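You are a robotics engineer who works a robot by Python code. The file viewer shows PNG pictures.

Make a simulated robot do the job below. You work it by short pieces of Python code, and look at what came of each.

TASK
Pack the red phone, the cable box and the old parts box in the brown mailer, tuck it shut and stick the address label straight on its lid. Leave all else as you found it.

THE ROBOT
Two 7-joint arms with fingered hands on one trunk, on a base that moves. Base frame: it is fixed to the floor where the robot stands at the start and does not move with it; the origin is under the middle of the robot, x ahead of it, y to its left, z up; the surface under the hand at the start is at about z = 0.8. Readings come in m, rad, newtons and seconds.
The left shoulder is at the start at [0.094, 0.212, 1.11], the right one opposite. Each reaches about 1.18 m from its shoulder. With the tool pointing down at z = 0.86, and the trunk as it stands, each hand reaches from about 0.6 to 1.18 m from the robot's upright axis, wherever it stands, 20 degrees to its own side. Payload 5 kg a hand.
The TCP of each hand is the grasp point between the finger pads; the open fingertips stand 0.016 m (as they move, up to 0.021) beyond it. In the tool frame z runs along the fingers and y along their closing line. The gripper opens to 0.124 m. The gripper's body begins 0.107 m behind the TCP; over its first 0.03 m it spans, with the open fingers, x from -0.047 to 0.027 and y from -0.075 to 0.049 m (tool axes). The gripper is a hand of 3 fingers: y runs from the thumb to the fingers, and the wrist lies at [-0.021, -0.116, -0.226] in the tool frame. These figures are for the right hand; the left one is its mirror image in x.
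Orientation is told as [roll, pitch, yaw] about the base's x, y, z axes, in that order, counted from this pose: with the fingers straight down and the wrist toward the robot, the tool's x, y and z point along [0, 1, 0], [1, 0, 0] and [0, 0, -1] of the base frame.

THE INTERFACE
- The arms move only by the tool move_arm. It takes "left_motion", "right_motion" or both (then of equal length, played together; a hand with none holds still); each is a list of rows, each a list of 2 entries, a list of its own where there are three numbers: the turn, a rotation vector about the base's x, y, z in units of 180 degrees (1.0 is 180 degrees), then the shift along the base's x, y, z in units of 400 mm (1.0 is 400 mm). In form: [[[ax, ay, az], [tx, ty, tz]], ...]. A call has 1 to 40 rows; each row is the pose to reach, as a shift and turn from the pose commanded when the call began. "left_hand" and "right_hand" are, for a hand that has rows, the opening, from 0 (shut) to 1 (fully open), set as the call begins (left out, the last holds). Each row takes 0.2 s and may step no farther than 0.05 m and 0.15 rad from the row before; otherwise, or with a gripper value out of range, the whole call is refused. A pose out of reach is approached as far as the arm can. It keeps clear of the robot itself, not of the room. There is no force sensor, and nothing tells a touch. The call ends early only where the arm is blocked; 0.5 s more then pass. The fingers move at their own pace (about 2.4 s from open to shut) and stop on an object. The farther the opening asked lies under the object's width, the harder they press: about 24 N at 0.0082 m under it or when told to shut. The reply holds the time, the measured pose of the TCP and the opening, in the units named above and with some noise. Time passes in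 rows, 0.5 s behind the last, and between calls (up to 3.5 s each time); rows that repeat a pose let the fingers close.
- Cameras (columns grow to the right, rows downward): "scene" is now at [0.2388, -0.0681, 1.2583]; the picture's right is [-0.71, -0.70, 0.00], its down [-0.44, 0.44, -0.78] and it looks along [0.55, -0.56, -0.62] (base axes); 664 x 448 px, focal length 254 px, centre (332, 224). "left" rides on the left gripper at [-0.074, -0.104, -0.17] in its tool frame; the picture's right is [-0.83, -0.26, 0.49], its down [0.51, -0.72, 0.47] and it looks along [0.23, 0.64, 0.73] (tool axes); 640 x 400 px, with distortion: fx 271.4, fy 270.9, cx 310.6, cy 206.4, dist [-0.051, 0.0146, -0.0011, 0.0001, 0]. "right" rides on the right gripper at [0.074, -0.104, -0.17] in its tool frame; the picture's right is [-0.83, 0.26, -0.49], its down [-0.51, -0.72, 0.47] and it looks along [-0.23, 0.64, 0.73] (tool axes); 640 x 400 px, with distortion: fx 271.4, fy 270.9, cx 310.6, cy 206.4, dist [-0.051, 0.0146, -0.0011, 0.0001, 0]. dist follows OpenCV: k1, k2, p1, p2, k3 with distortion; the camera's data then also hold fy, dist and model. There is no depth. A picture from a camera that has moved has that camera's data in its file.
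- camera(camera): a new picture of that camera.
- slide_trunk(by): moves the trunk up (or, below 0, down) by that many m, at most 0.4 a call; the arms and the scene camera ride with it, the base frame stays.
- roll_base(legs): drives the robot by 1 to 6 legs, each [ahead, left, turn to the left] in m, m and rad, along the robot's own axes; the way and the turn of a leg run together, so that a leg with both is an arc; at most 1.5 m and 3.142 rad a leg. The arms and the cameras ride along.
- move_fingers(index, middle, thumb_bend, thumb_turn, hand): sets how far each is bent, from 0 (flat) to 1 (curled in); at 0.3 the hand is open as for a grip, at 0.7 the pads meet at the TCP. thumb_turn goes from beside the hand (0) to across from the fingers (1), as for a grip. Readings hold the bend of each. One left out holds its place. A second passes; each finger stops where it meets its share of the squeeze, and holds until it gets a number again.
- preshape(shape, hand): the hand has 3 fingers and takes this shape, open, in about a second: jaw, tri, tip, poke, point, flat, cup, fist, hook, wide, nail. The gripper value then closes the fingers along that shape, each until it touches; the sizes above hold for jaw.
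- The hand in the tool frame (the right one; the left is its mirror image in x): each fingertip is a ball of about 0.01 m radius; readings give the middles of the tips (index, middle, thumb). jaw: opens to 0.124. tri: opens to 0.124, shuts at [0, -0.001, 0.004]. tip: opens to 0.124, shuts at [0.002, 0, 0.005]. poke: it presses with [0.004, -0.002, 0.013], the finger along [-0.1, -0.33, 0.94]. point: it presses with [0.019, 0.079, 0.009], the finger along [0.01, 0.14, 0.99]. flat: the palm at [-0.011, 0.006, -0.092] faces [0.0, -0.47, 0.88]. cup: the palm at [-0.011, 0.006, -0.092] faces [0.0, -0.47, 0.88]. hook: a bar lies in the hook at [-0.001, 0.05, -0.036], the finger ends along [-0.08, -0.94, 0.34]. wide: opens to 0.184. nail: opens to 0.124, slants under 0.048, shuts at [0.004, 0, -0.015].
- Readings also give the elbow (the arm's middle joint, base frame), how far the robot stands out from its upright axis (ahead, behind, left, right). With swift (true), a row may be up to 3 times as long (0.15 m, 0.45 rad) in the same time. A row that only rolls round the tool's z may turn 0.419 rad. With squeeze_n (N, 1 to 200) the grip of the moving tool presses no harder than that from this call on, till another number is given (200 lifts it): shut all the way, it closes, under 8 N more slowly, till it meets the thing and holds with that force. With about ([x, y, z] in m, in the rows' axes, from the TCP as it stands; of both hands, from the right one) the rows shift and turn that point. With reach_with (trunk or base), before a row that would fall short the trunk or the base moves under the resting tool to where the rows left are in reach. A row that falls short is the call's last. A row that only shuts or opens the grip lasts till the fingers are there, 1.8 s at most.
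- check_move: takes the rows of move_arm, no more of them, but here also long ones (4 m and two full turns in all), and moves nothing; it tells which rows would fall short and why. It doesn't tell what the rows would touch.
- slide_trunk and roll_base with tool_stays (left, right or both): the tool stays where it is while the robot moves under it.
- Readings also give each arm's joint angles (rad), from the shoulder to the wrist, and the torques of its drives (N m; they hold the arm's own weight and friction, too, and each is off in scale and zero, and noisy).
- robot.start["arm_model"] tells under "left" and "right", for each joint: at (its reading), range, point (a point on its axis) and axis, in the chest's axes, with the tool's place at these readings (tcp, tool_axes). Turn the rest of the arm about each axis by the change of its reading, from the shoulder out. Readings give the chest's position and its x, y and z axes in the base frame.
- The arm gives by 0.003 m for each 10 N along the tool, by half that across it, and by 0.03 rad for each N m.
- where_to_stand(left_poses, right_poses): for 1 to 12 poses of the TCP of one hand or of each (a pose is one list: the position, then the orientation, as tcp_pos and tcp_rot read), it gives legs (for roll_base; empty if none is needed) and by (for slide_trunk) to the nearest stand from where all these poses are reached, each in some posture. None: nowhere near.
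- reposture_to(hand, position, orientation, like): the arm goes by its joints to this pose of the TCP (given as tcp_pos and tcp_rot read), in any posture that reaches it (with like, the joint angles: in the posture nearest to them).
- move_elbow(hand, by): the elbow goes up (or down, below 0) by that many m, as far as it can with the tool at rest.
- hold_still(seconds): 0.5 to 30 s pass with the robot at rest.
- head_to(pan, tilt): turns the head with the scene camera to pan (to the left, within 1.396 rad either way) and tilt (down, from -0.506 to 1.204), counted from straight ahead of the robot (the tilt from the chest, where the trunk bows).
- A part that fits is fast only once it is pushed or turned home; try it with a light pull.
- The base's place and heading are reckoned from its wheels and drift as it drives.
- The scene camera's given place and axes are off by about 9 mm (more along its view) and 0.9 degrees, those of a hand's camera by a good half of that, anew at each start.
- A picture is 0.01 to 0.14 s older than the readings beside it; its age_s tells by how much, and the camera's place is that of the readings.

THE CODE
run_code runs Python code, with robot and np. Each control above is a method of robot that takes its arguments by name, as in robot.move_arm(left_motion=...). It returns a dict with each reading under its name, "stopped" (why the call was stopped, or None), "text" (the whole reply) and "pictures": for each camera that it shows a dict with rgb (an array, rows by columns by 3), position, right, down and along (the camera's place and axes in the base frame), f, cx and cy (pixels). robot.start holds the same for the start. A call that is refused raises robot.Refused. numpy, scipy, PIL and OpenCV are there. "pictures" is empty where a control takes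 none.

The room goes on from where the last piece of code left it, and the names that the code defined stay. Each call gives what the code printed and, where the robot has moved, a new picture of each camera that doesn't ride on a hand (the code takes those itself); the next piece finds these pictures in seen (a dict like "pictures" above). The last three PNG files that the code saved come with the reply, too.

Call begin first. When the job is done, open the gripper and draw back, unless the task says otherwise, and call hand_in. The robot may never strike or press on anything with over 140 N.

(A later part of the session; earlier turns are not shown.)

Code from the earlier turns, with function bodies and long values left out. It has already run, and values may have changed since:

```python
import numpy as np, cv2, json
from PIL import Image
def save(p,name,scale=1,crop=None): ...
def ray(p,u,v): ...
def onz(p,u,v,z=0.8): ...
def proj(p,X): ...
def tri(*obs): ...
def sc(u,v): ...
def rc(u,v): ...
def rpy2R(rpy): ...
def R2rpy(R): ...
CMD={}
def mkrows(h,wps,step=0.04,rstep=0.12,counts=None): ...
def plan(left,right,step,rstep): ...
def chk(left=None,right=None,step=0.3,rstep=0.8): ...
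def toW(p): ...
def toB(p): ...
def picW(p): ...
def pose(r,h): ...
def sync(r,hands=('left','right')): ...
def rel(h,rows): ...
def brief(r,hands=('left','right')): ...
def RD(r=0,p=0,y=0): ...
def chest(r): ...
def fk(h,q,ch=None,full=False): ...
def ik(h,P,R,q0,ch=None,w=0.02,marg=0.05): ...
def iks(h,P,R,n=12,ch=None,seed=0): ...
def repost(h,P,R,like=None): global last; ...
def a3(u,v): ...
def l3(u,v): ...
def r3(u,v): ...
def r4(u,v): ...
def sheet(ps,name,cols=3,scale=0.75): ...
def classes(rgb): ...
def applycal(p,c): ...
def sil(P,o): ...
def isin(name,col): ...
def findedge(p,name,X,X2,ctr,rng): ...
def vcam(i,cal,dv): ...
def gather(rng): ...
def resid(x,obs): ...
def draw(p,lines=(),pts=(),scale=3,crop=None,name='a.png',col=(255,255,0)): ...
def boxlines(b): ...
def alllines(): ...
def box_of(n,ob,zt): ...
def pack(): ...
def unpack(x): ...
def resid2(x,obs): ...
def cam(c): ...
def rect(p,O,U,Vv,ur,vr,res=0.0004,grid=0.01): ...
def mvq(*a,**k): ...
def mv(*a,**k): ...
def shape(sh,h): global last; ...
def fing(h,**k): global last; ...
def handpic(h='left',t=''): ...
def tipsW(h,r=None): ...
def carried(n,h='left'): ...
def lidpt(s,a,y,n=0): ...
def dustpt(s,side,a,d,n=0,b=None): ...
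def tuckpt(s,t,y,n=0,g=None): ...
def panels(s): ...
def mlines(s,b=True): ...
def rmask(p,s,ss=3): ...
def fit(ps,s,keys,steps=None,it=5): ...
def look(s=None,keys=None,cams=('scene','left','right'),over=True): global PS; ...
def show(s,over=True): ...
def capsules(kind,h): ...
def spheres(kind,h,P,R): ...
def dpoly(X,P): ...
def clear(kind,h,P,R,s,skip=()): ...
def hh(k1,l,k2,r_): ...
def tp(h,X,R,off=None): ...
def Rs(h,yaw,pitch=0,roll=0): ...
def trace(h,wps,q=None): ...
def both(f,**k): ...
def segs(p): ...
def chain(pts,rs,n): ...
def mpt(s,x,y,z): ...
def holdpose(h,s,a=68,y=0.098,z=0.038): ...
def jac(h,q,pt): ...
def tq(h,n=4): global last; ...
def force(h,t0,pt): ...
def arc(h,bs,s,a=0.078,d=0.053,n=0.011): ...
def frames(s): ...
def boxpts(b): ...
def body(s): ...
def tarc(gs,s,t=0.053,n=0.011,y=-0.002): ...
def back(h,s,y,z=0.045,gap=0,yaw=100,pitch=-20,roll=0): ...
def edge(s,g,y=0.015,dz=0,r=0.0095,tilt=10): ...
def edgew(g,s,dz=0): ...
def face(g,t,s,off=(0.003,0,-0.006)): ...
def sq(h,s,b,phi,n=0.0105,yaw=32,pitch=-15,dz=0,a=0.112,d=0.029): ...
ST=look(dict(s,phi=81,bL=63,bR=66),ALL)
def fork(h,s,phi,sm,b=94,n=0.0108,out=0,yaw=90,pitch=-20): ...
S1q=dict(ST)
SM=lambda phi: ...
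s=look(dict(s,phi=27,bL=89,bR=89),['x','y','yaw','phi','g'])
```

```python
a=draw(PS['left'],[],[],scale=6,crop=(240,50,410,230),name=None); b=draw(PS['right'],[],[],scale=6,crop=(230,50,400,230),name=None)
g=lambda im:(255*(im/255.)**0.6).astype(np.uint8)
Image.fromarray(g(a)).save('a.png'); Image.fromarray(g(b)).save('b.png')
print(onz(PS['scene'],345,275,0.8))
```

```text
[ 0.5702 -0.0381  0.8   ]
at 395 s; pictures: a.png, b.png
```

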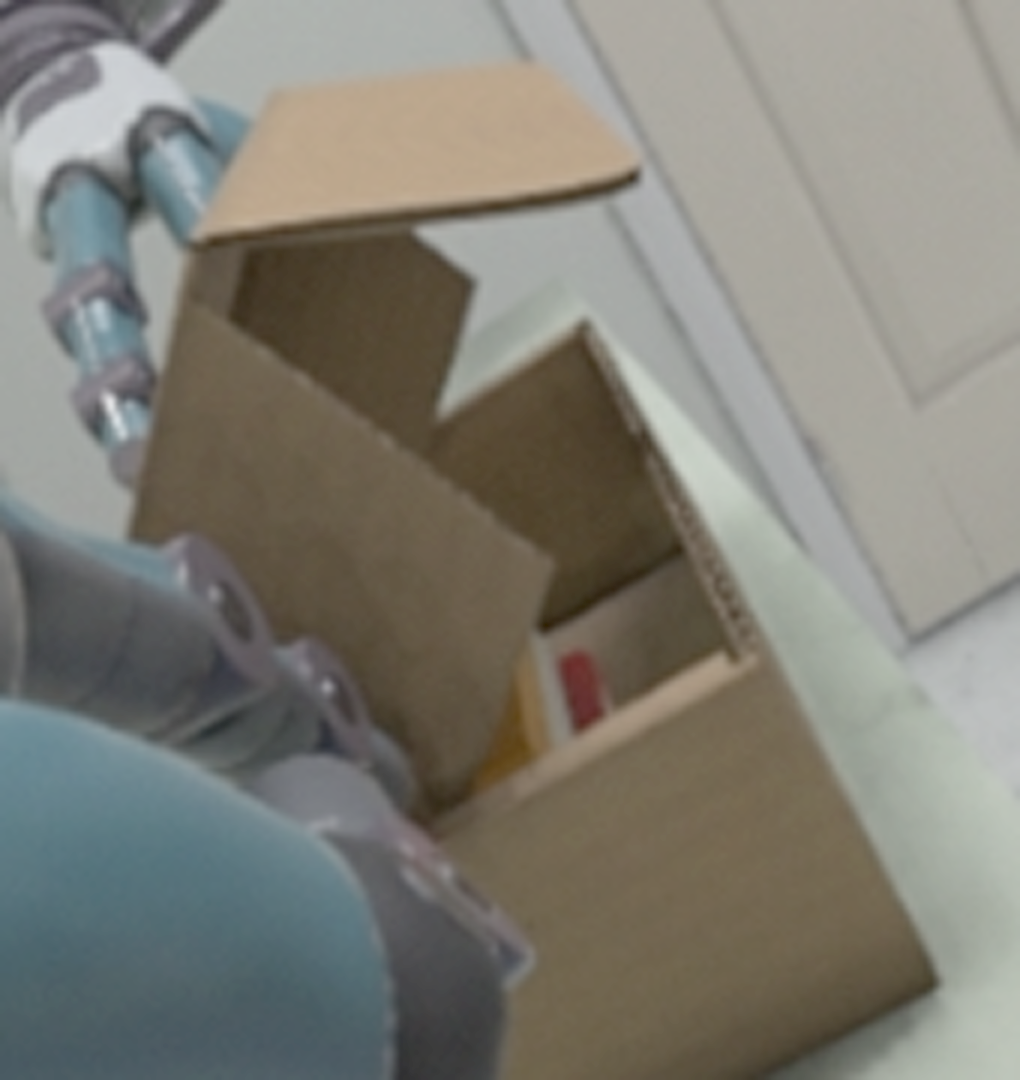

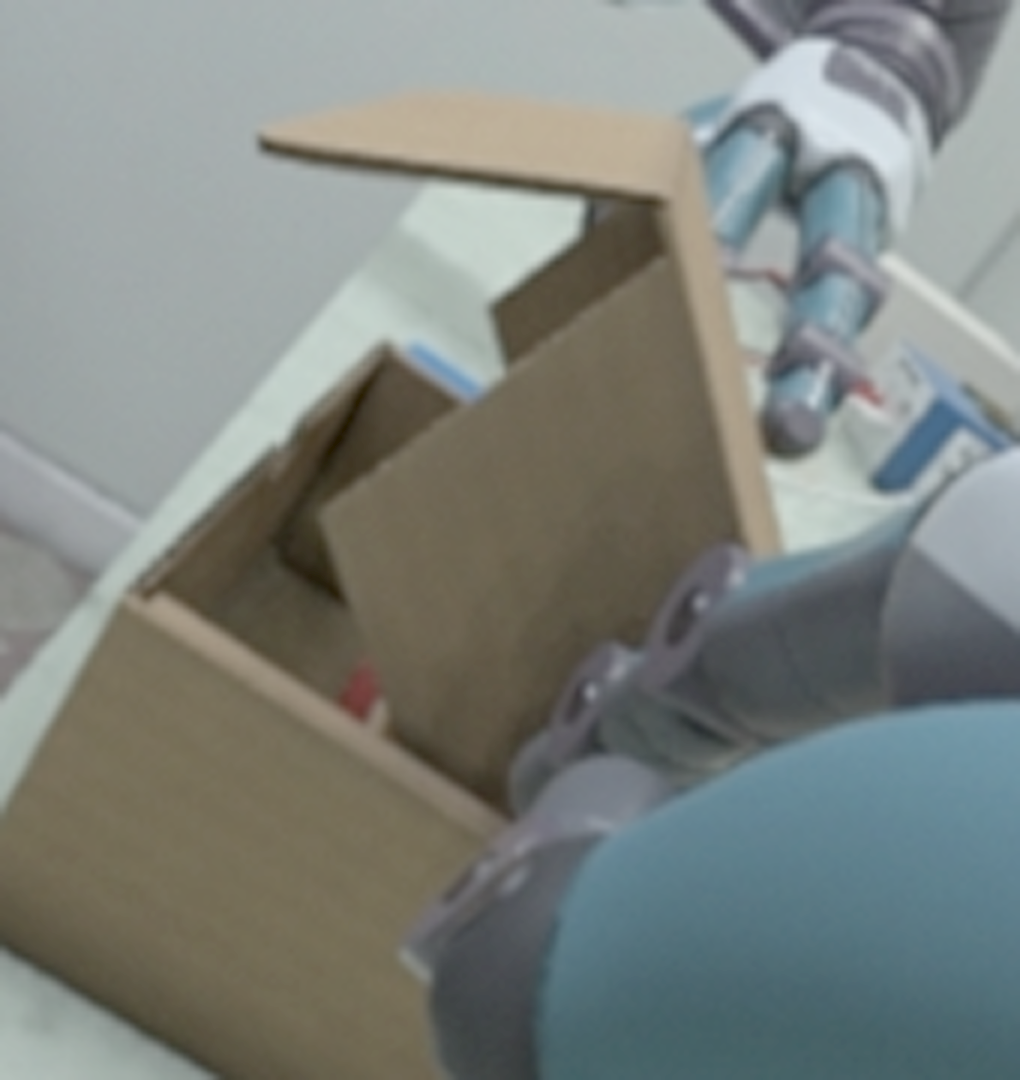

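```python
ST=dict(s)
P,R=CMD['left']; mv(left=[(P+[0.004,0.004,0.01],R),(P+[0.02,0.03,0.06],R),(P+[0.04,0.06,0.10],Rs('left',90,-10))],step=0.012,quiet=True,squeeze_n=200)
shape('point','left'); last=robot.hold_still(seconds=1); print(last['left_bend'],last['left_fingertips'])
ST=look(ST,['x','y','yaw','phi','g'])
RL=Rs('left',95,-5)
def onlid(s,phi,a,y=0.01,n=0.0108): return tp('left',lidpt(dict(s,phi=phi),a,y,n),RL)
print(clear('point','left',*onlid(ST,ST['phi'],0.06),ST,('idx2',)),hh('point',onlid(ST,40,0.06),'fork',CMD['right']))
```

```text
[0.28, 1.0, 0.99, 0.86] [[-0.0193, 0.0779, -0.0001], [0.0128, -0.0091, -0.07], [-0.0224, 0.0368, -0.0329]]
{'x': 0.6587, 'y': -0.0357, 'yaw': -2.7812, 'phi': 51.0, 'bL': 89.0, 'bR': 89.0, 'g': 67.5, 'tilt': 0.0} 503
{'lid': (8, 'idx1'), 'L': (21, 'th1')} (75, 'idx2', 'mid2')
at 399 s; pictures: scene, a.png, b.png, c.png
```

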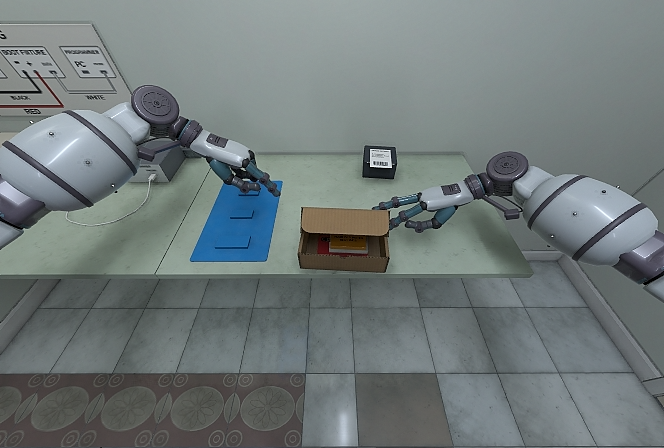

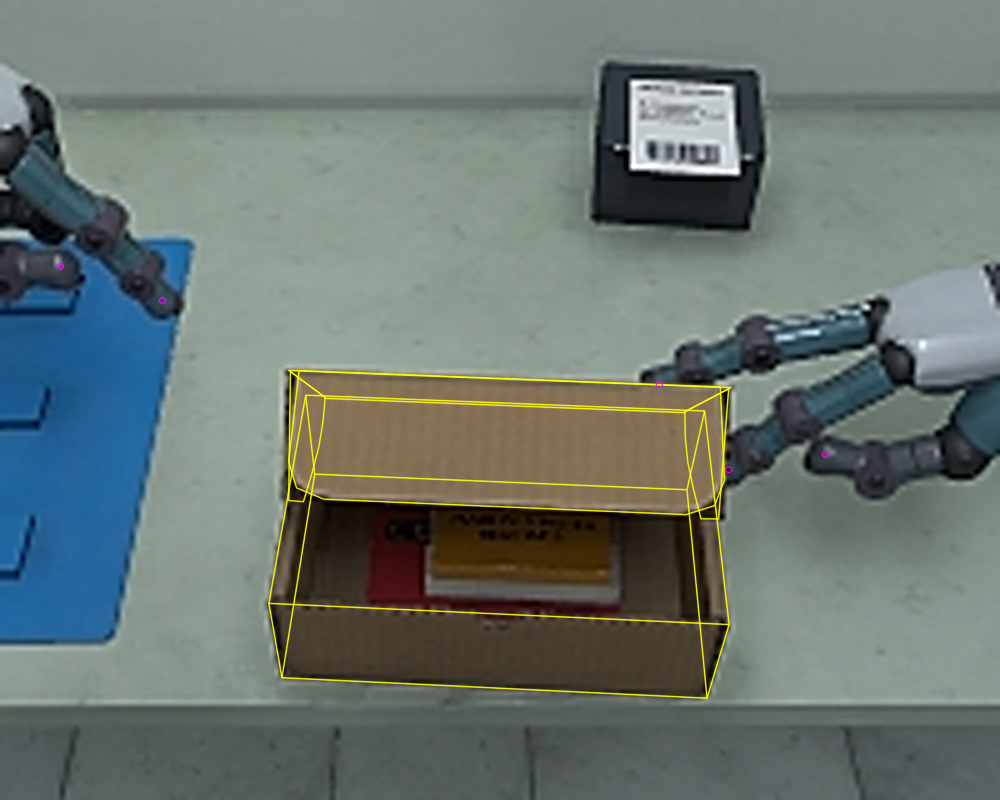

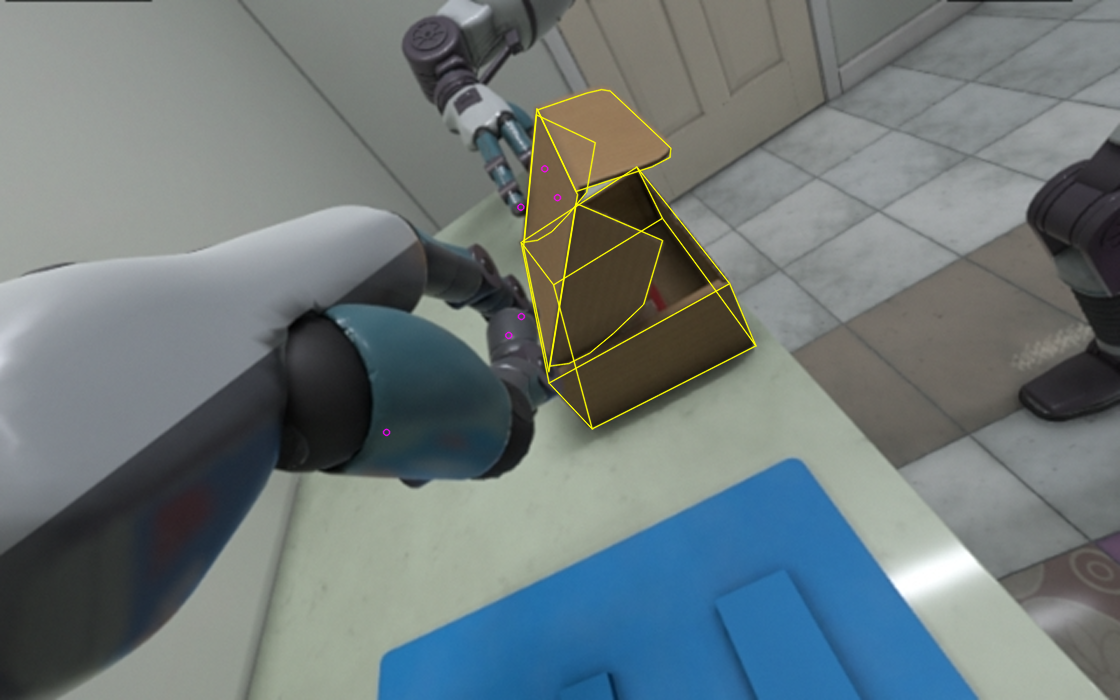

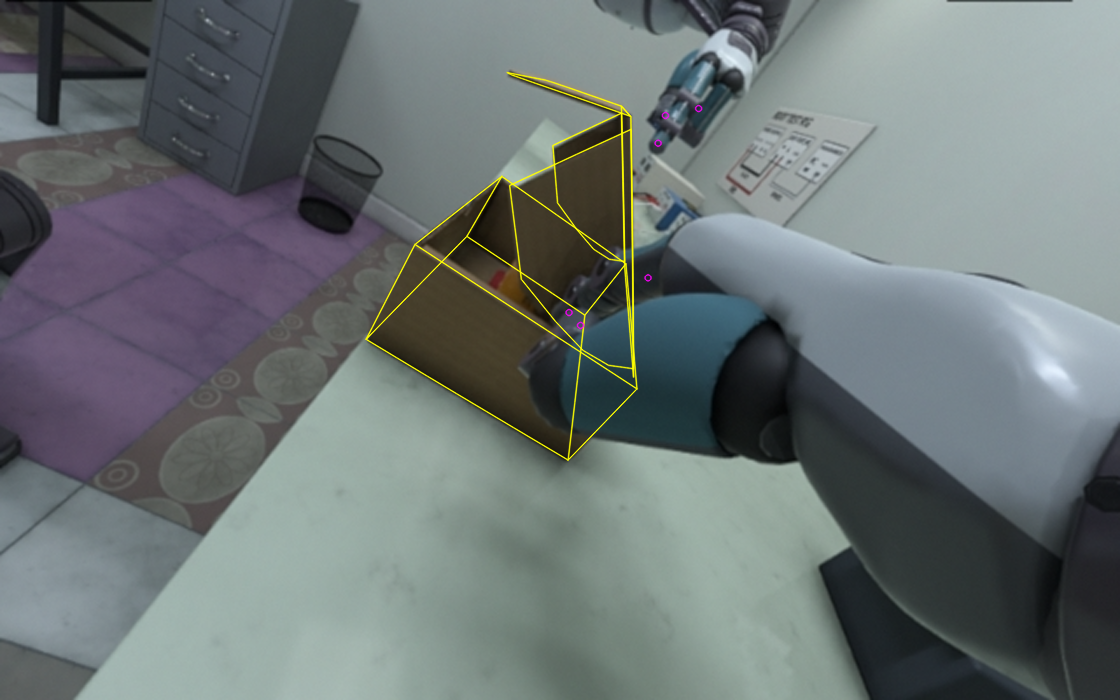

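```python
def front(h,s,y,z=0.052,gap=0,yaw=50,pitch=-35): return tp(h,mpt(s,-0.0848-gap,y,z),Rs(h,yaw,pitch))
pre=[tp('left',[0.62,0.19,0.97],Rs('left',65,-25)),tp('left',[0.53,0.12,0.89],Rs('left',55,-35)),front('left',ST,-0.04,gap=0.04),front('left',ST,-0.04,gap=0.008)]
for w in pre: print(clear('point','left',*w,ST),hh('point',w,'fork',CMD['right']))
print(clear('point','left',*front('left',ST,-0.04),dict(ST,phi=36),('idx2',)))
chk(left=pre); trace('left',pre)
M=tipsW('right')[1]; C,ex,ey,ez,H,es,en=frames(ST); print('mid s,y,n',(M-H)@es,(M-H)@ey,(M-H)@en)
```

```text
{} (306, 'idx2', 'mid2')
{} (277, 'idx2', 'mid2')
{'table': (25, 'th0')} (144, 'idx2', 'idx2')
{'wF': (6, 'idx2'), 'table': (25, 'th0')} (119, 'idx2', 'idx2')
{'T': (3, 'palm'), 'wF': (5, 'idx1'), 'table': (25, 'th0')}
every row is in reach
left fingertips at the last pose, as now bent (base frame): [[0.298, -0.789, 0.851], [0.279, -0.676, 0.859], [0.272, -0.744, 0.855]]
left [ 1.11  1.34 -0.96  1.98  2.23 -0.6  -1.11] marg 0.53 0.0 0.0
left [ 0.41  1.28 -0.6   2.2   2.32 -0.15 -1.42] marg 0.32 0.0 0.0
left [ 0.94  0.96 -1.3   2.24  2.8   0.41 -1.99] marg 0.06 0.0 0.0
left [ 1.02  0.94 -1.33  2.19  2.84  0.38 -1.98] marg 0.02 0.0 0.0
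mid s,y,n 0.055815173687923374 -0.08317577044613891 0.009779851996550064
at 399 s; pictures: scene
```

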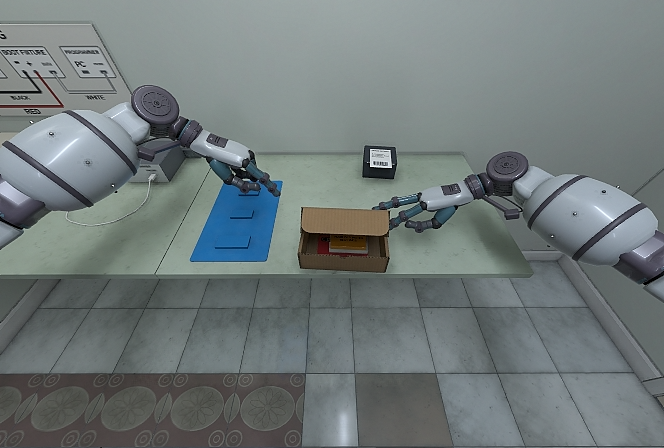

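```python
for yw,pt in((40,-15),(30,-10),(50,-8),(15,-15)):
    pre=[tp('left',[0.62,0.19,0.99],Rs('left',60,-10)),tp('left',[0.54,0.12,0.92],Rs('left',yw,pt)),front('left',ST,-0.04,gap=0.03,yaw=yw,pitch=pt),front('left',dict(ST,x=0.72),-0.04,yaw=yw,pitch=pt)]
    print(yw,pt,clear('point','left',*front('left',ST,-0.04,yaw=yw,pitch=pt),ST,('idx2',)),clear('point','left',*front('left',ST,-0.04,yaw=yw,pitch=pt),dict(ST,phi=40),('idx2',)))
    trace('left',pre)
```

```text
40 -15 {'T': (24, 'palm'), 'wF': (3, 'idx1')} {'T': (-1, 'palm'), 'wF': (3, 'idx1')}
left [ 1.3   1.34 -1.    2.09  1.74 -0.79 -0.5 ] marg 0.42 0.0 0.0
left [ 0.71  1.33 -0.74  2.46  0.64 -0.65  0.56] marg 0.05 0.0 0.0
left [ 0.77  0.76 -0.95  2.38  0.27 -1.05  0.58] marg 0.14 0.0 0.0
left [ 0.91  0.7  -0.94  2.19  0.43 -0.99  0.5 ] marg 0.32 0.0 0.0
30 -10 {'wF': (3, 'idx1')} {'T': (4, 'palm'), 'wF': (3, 'idx1')}
left [ 1.3   1.34 -1.    2.09  1.74 -0.79 -0.5 ] marg 0.42 0.0 0.0
left [ 1.14  1.33 -1.15  2.49  0.57 -0.82  0.84] marg 0.02 0.0106 0.05
left [ 1.07  0.76 -1.28  2.41  0.17 -1.28  0.98] marg 0.1 0.0 0.0
left [ 1.17  0.72 -1.24  2.23  0.32 -1.17  0.9 ] marg 0.28 0.0 0.0
50 -8 {'T': (5, 'palm'), 'wF': (1, 'idx1')} {'T': (-13, 'palm'), 'wF': (1, 'idx1')}
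left [ 1.3   1.34 -1.    2.09  1.74 -0.79 -0.5 ] marg 0.42 0.0 0.0
left [ 1.08  1.34 -1.    2.38  1.07 -0.7   0.19] marg 0.13 0.0 0.0
left [ 1.03  0.82 -1.09  2.32  0.59 -1.03  0.46] marg 0.19 0.0 0.0
left [ 1.14  0.76 -1.08  2.12  0.74 -0.98  0.34] marg 0.39 0.0 0.0
15 -15 {'wF': (4, 'idx1')} {'wF': (4, 'idx1')}
left [ 1.3   1.34 -1.    2.09  1.74 -0.79 -0.5 ] marg 0.42 0.0 0.0
left [ 1.01  1.24 -1.11  2.49  0.31 -0.95  1.14] marg 0.02 0.0375 0.139
left [ 0.95  0.63 -1.31  2.42 -0.15 -1.52  1.16] marg 0.1 0.0 0.0
left [ 1.05  0.61 -1.23  2.26 -0.01 -1.4   1.12] marg 0.25 0.0 0.0
at 399 s; pictures: none, as the robot has not moved
```

```python
kf=dict(yaw=35,pitch=-15)
pre=[tp('left',[0.61,0.17,0.93],Rs('left',50,-15)),tp('left',[0.56,0.10,0.865],Rs('left',42,-15)),front('left',ST,0.03,gap=0.02,**kf),front('left',ST,-0.04,gap=0.018,**kf),front('left',ST,-0.04,gap=0.003,**kf)]
for w in pre: print(clear('point','left',*w,ST))
r=chk(left=pre)
if 'every row is in reach' in r['text']:
    mv(left=pre,step=0.02,hold=1); s=look(ST,['x','y','yaw','phi'])
```

```text
{}
{'wL': (21, 'idx2'), 'wF': (21, 'idx2')}
{'wF': (18, 'idx2')}
{'wF': (16, 'idx2')}
{'wF': (1, 'idx2')}
every row is in reach
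left fingertips at the last pose, as now bent (base frame): [[0.302, -0.791, 0.851], [0.261, -0.693, 0.897], [0.269, -0.758, 0.873]]
left pos [ 0.5184 -0.0138  0.8306] rpy [  0.  -15.2 -34.8] w 0.0001 err [ 0.0001 -0.0012 -0.0012] rerr [-0.1 -0.2  0.2] j [0.855, 0.737, -1.028, 2.346, 0.195, -1.094, 0.717] elb [0.233  0.5071 0.9345]
t 404.7 stopped None
{'x': 0.658, 'y': -0.0355, 'yaw': -3.625, 'phi': 51.75, 'bL': 89.0, 'bR': 89.0, 'g': 67.5, 'tilt': 0.0} 1543
at 405 s; pictures: scene, a.png, b.png, c.png
```

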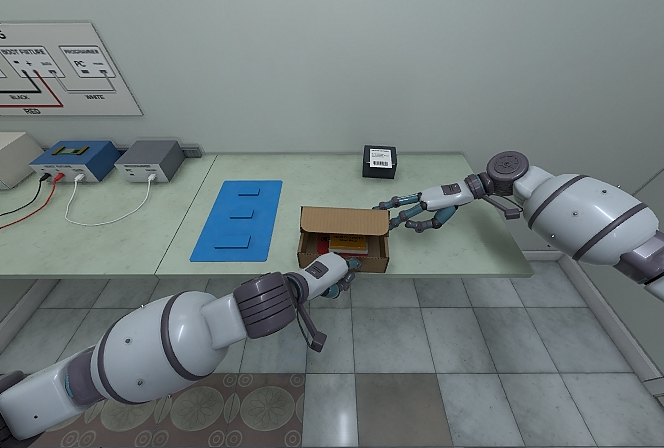

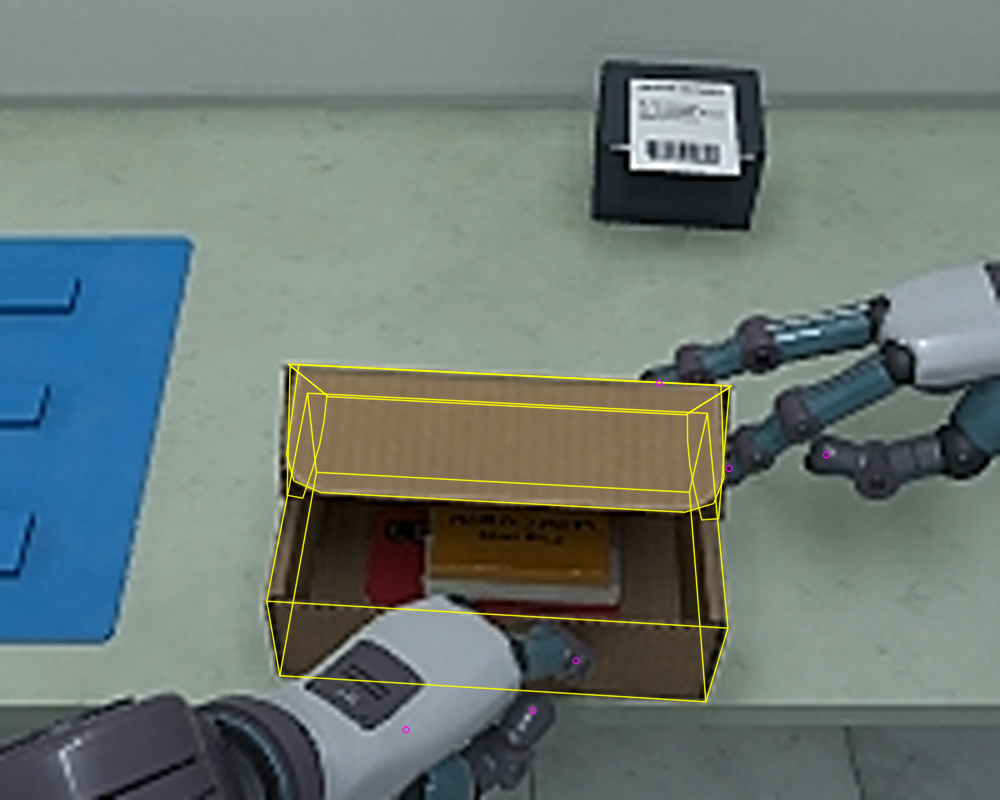

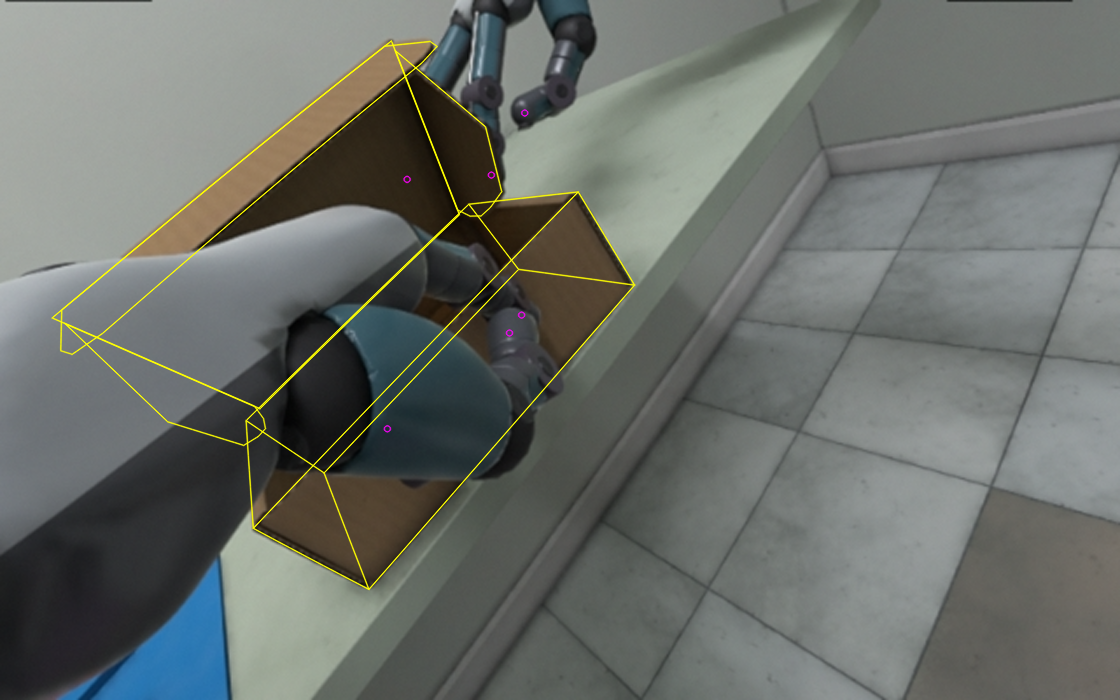

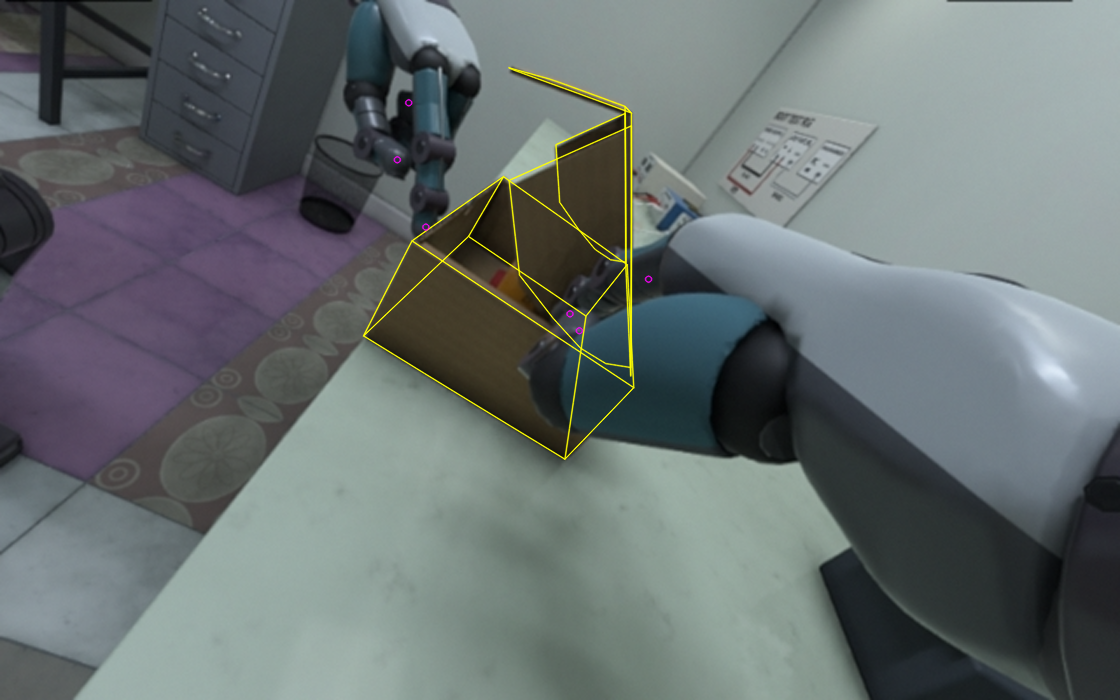

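```python
ST=dict(s,yaw=-3.1)
mv(left=front('left',ST,-0.07,gap=0.003,z=0.055,**kf),step=0.01,quiet=True)
PL,RLf=CMD['left']; PR,RR=CMD['right']
def relm(phi,a): return np.array([-a*np.cos(np.radians(phi))+0.0098*np.sin(np.radians(phi)),0,a*np.sin(np.radians(phi))+0.0098*np.cos(np.radians(phi))])
mv(left=(PL+[0.003,0,0],RLf),step=0.002,quiet=True)
mv(left=(PL+[0.033,0,0],RLf),right=(PR+[0.03,0,0]+relm(46,0.07)-relm(51.5,0.056),RR),step=0.003,hold=1)
s=look(dict(ST,x=0.688,phi=46),['x','y','yaw','phi','tilt'])
```

```text
left pos [ 0.5483 -0.0414  0.8344] rpy [  0.1 -15.4 -35.1] w 0.0 err [-0.0004  0.0004 -0.0004] rerr [-0.2 -0.4 -0.1] j [0.909, 0.658, -1.038, 2.272, 0.216, -1.11, 0.696] elb [0.2598 0.4766 0.9252]
right pos [ 0.7012 -0.2311  0.8716] rpy [  0.3 -20.2  89.6] w 0.0372 err [ 0.0003 -0.0005  0.0012] rerr [ 0.2  0.3 -0.8] j [1.244, 0.92, -0.923, 1.497, 2.103, -1.183, -1.335] elb [ 0.3077 -0.5779  1.0686]
t 409.4 stopped None
{'x': 0.686, 'y': -0.035, 'yaw': -0.1, 'phi': 46.75, 'bL': 89.0, 'bR': 89.0, 'g': 67.5, 'tilt': 0.0} 1185
at 410 s; pictures: scene, a.png, b.png, c.png
```

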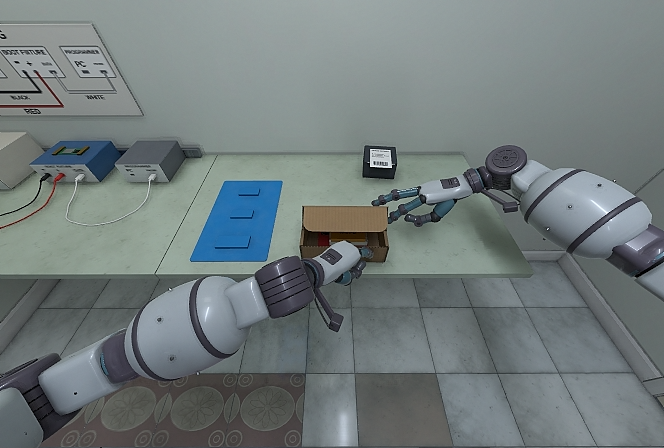

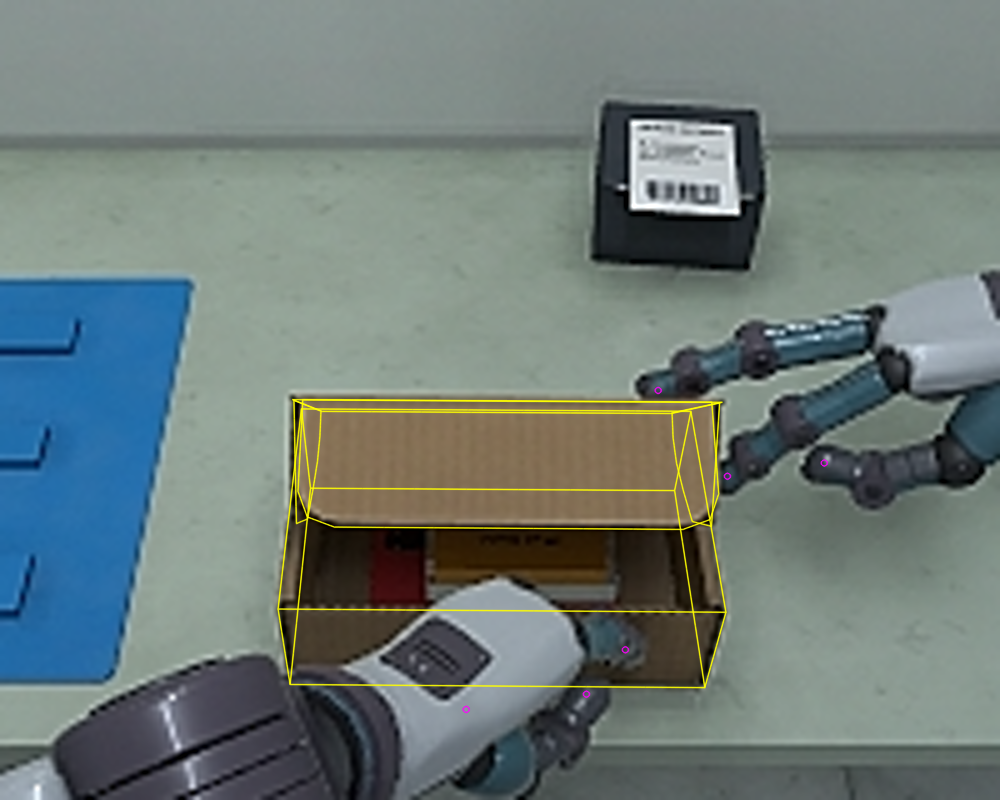

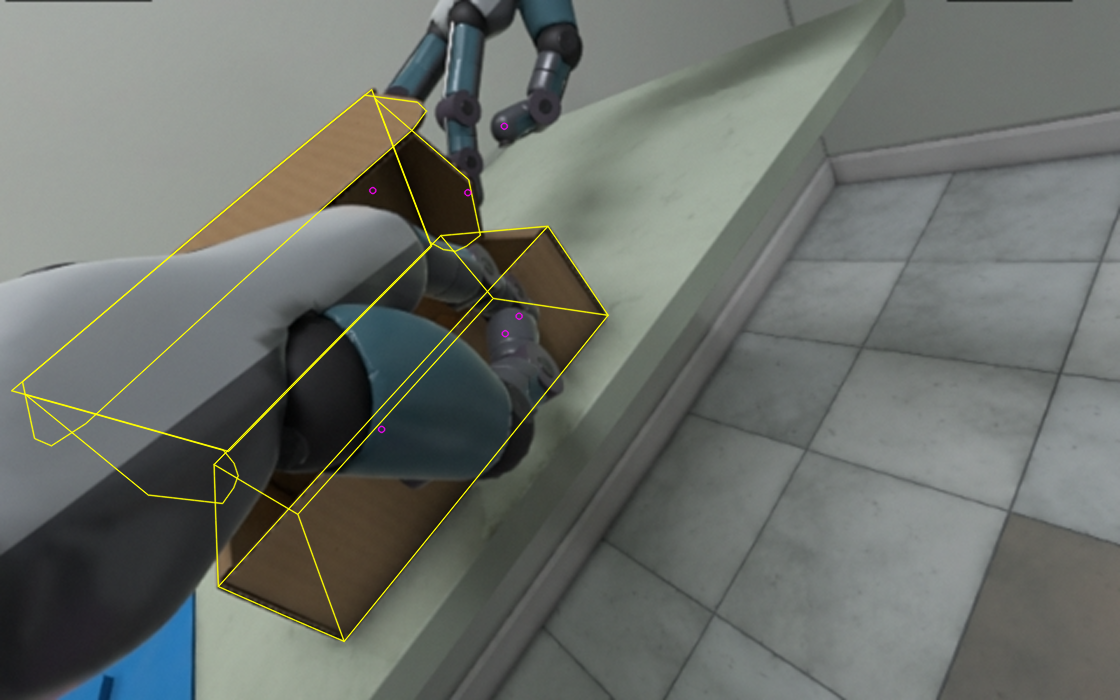

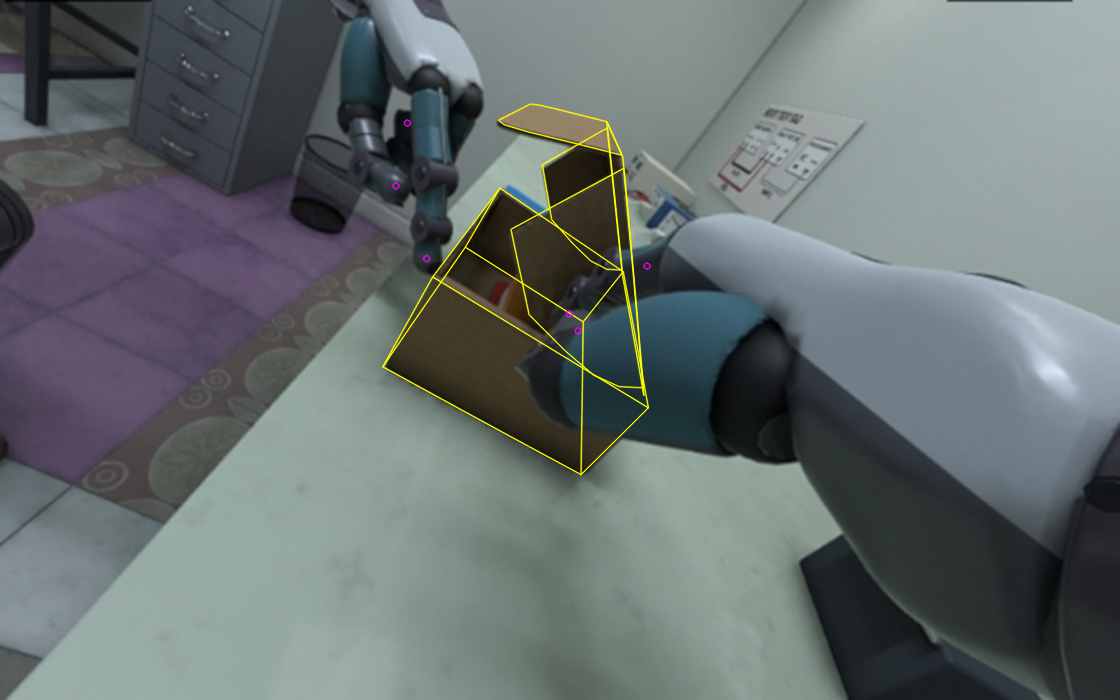

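```python
ST=dict(s); kf2=dict(yaw=28,pitch=-27)
T=dict(ST,x=0.722,yaw=0,phi=28)
print(clear('point','left',*front('left',T,-0.052,z=0.032,**kf2),T,('idx2',)))
L=[front('left',ST,-0.058,z=0.045,**dict(yaw=32,pitch=-20))]; Rr=[CMD['right']]
for x,phi,a,z in((0.698,42,0.085,0.035),(0.710,35,0.10,0.032),(0.723,28,0.113,0.032)):
    t=dict(T,x=x); L.append(front('left',t,-0.052,z=z,**kf2)); Rr.append(fork('right',t,phi,a,n=0.0092,out=0.010)[0])
print(Rr[0][0],fork('right',ST,46.7,0.07,n=0.0092,out=0.010)[0][0])
mv(left=L,right=Rr,step=0.003,rstep=0.04,hold=1)
s=look(T,['x','y','yaw','phi','g'])
```

```text
{'T': (14, 'palm'), 'wF': (6, 'idx1'), 'table': (16, 'th1')}
[ 0.7009 -0.2306  0.8704] [ 0.7025 -0.2301  0.8718]
left pos [ 0.5859 -0.0378  0.798 ] rpy [ -0.1 -27.  -28. ] w 0.1192 err [ 0.0001 -0.0003  0.0014] rerr [-0.1 -0.  -0. ] j [0.744, 0.625, -0.981, 2.171, -0.134, -0.895, 0.84] elb [0.2045 0.466  0.8877]
right pos [ 0.6855 -0.2301  0.876 ] rpy [  0.1 -20.2  89.9] w 0.0372 err [-0.0002  0.0001  0.0003] rerr [ 0.2  0.1 -0.1] j [1.236, 0.955, -0.932, 1.553, 2.114, -1.161, -1.326] elb [ 0.2939 -0.5883  1.0753]
t 415.2 stopped None
{'x': 0.7302, 'y': -0.042, 'yaw': -6.375, 'phi': 31.5, 'bL': 89.0, 'bR': 89.0, 'g': 68.75, 'tilt': 0.0} 1323
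at 415 s; pictures: scene, a.png, b.png, c.png
```

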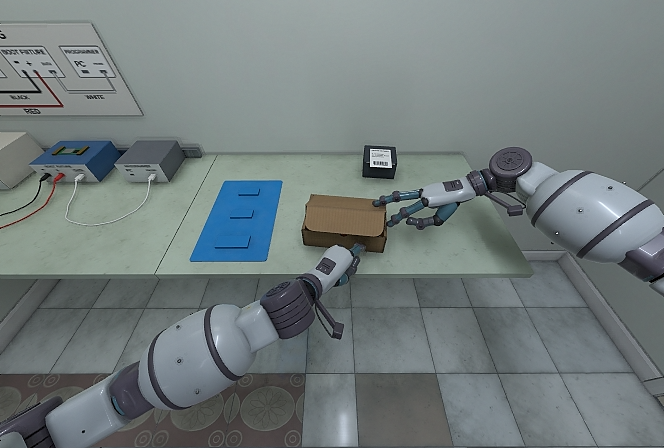

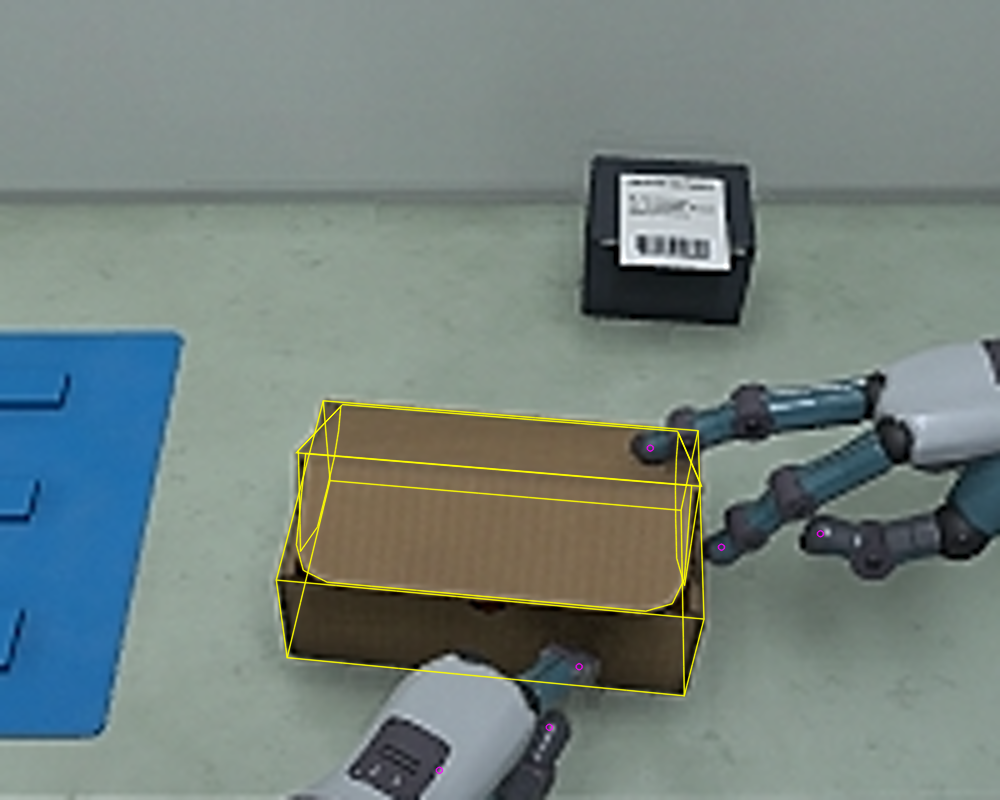

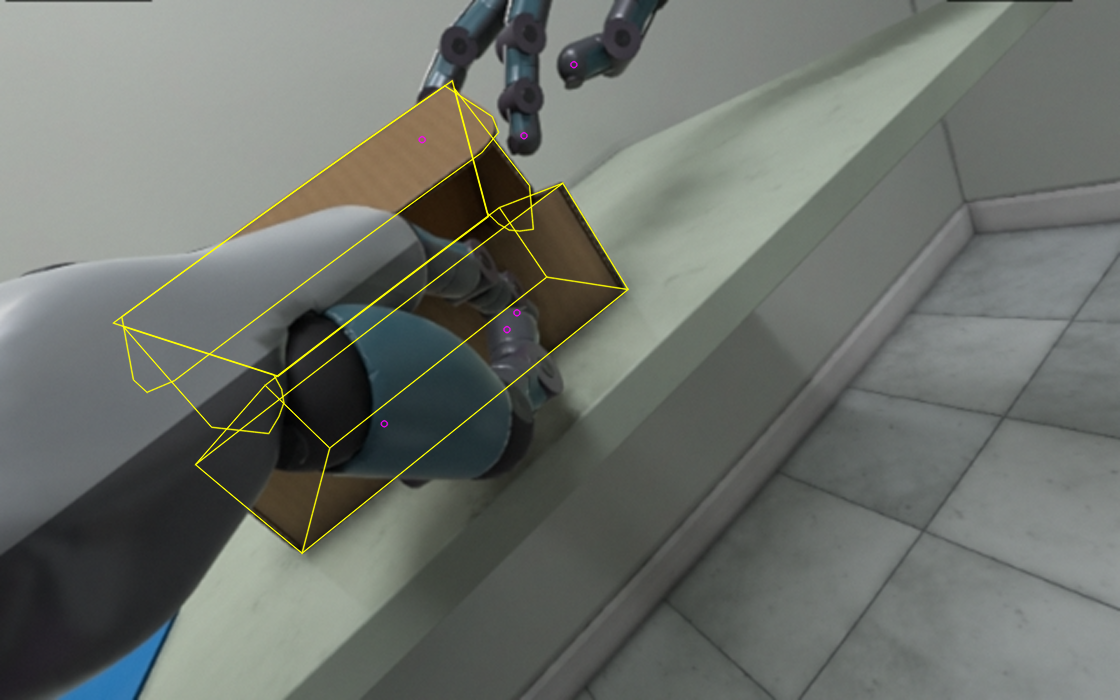

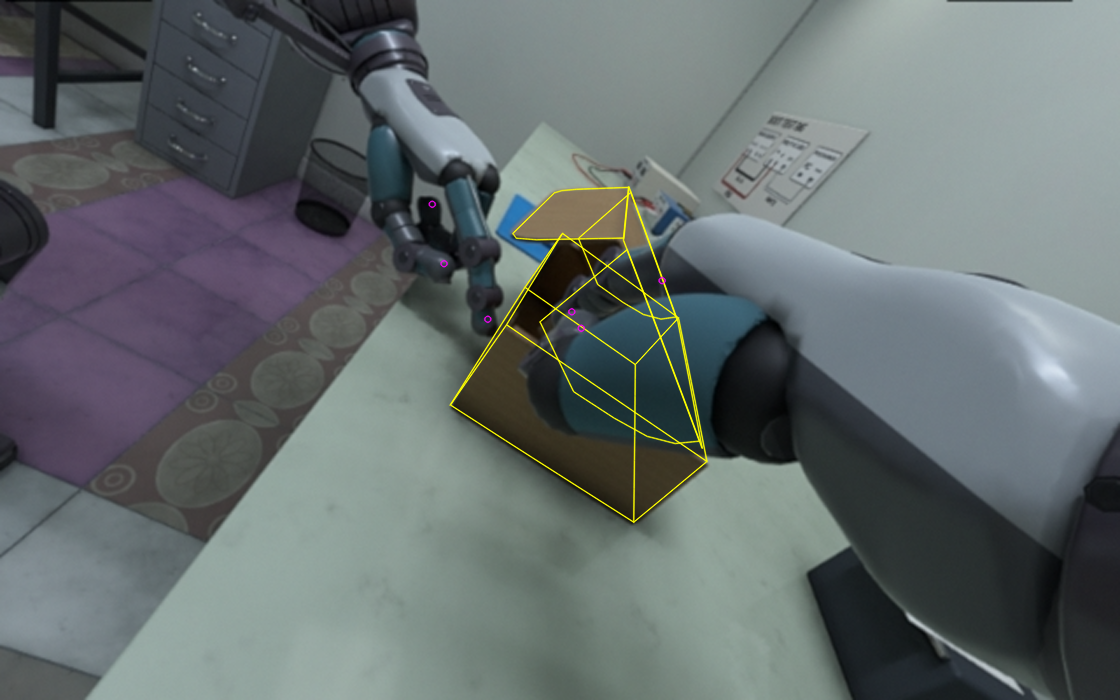

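```python
ST=dict(s)
RL=Rs('left',90,-5)
def onlid(s,phi,a,y=0.0,n=0.0105): return tp('left',lidpt(dict(s,phi=phi),a,y,n),RL)
P,R=CMD['left']
pre=[(P+[-0.035,0.0,0.0],R),tp('left',[0.585,-0.02,0.90],Rs('left',35,-20)),tp('left',[0.60,0.03,1.0],Rs('left',55,-10)),onlid(ST,31.5,0.115,y=0.02,n=0.05),onlid(ST,31.5,0.118,n=0.016)]
rows,_=mkrows('left',pre,0.02)
print(min([(v[0],k,v[1]) for w in rows for k,v in clear('point','left',*w,ST).items()]),min(hh('point',w,'fork',CMD['right']) for w in rows))
mv(left=pre,step=0.025,quiet=True)
mv(left=onlid(ST,30.5,0.118),step=0.002,hold=1)
s=look(ST,['x','y','yaw','phi'])
```

```text
(5, 'lid', 'idx2') (64, 'idx2', 'mid2')
left pos [0.7266 0.0387 0.934 ] rpy [  0.1  -4.9 -89.9] w 0.0 err [0.0001 0.0005 0.0004] rerr [ 0.1 -0.1  0.1] j [1.489, 0.634, -1.073, 1.592, 1.674, -1.21, -0.806] elb [0.4225 0.4666 1.0858]
t 421.8 stopped None
{'x': 0.7157, 'y': -0.042, 'yaw': -10.5, 'phi': 32.5, 'bL': 89.0, 'bR': 89.0, 'g': 68.75, 'tilt': 0.0} 1305
at 422 s; pictures: scene, a.png, b.png, c.png
```

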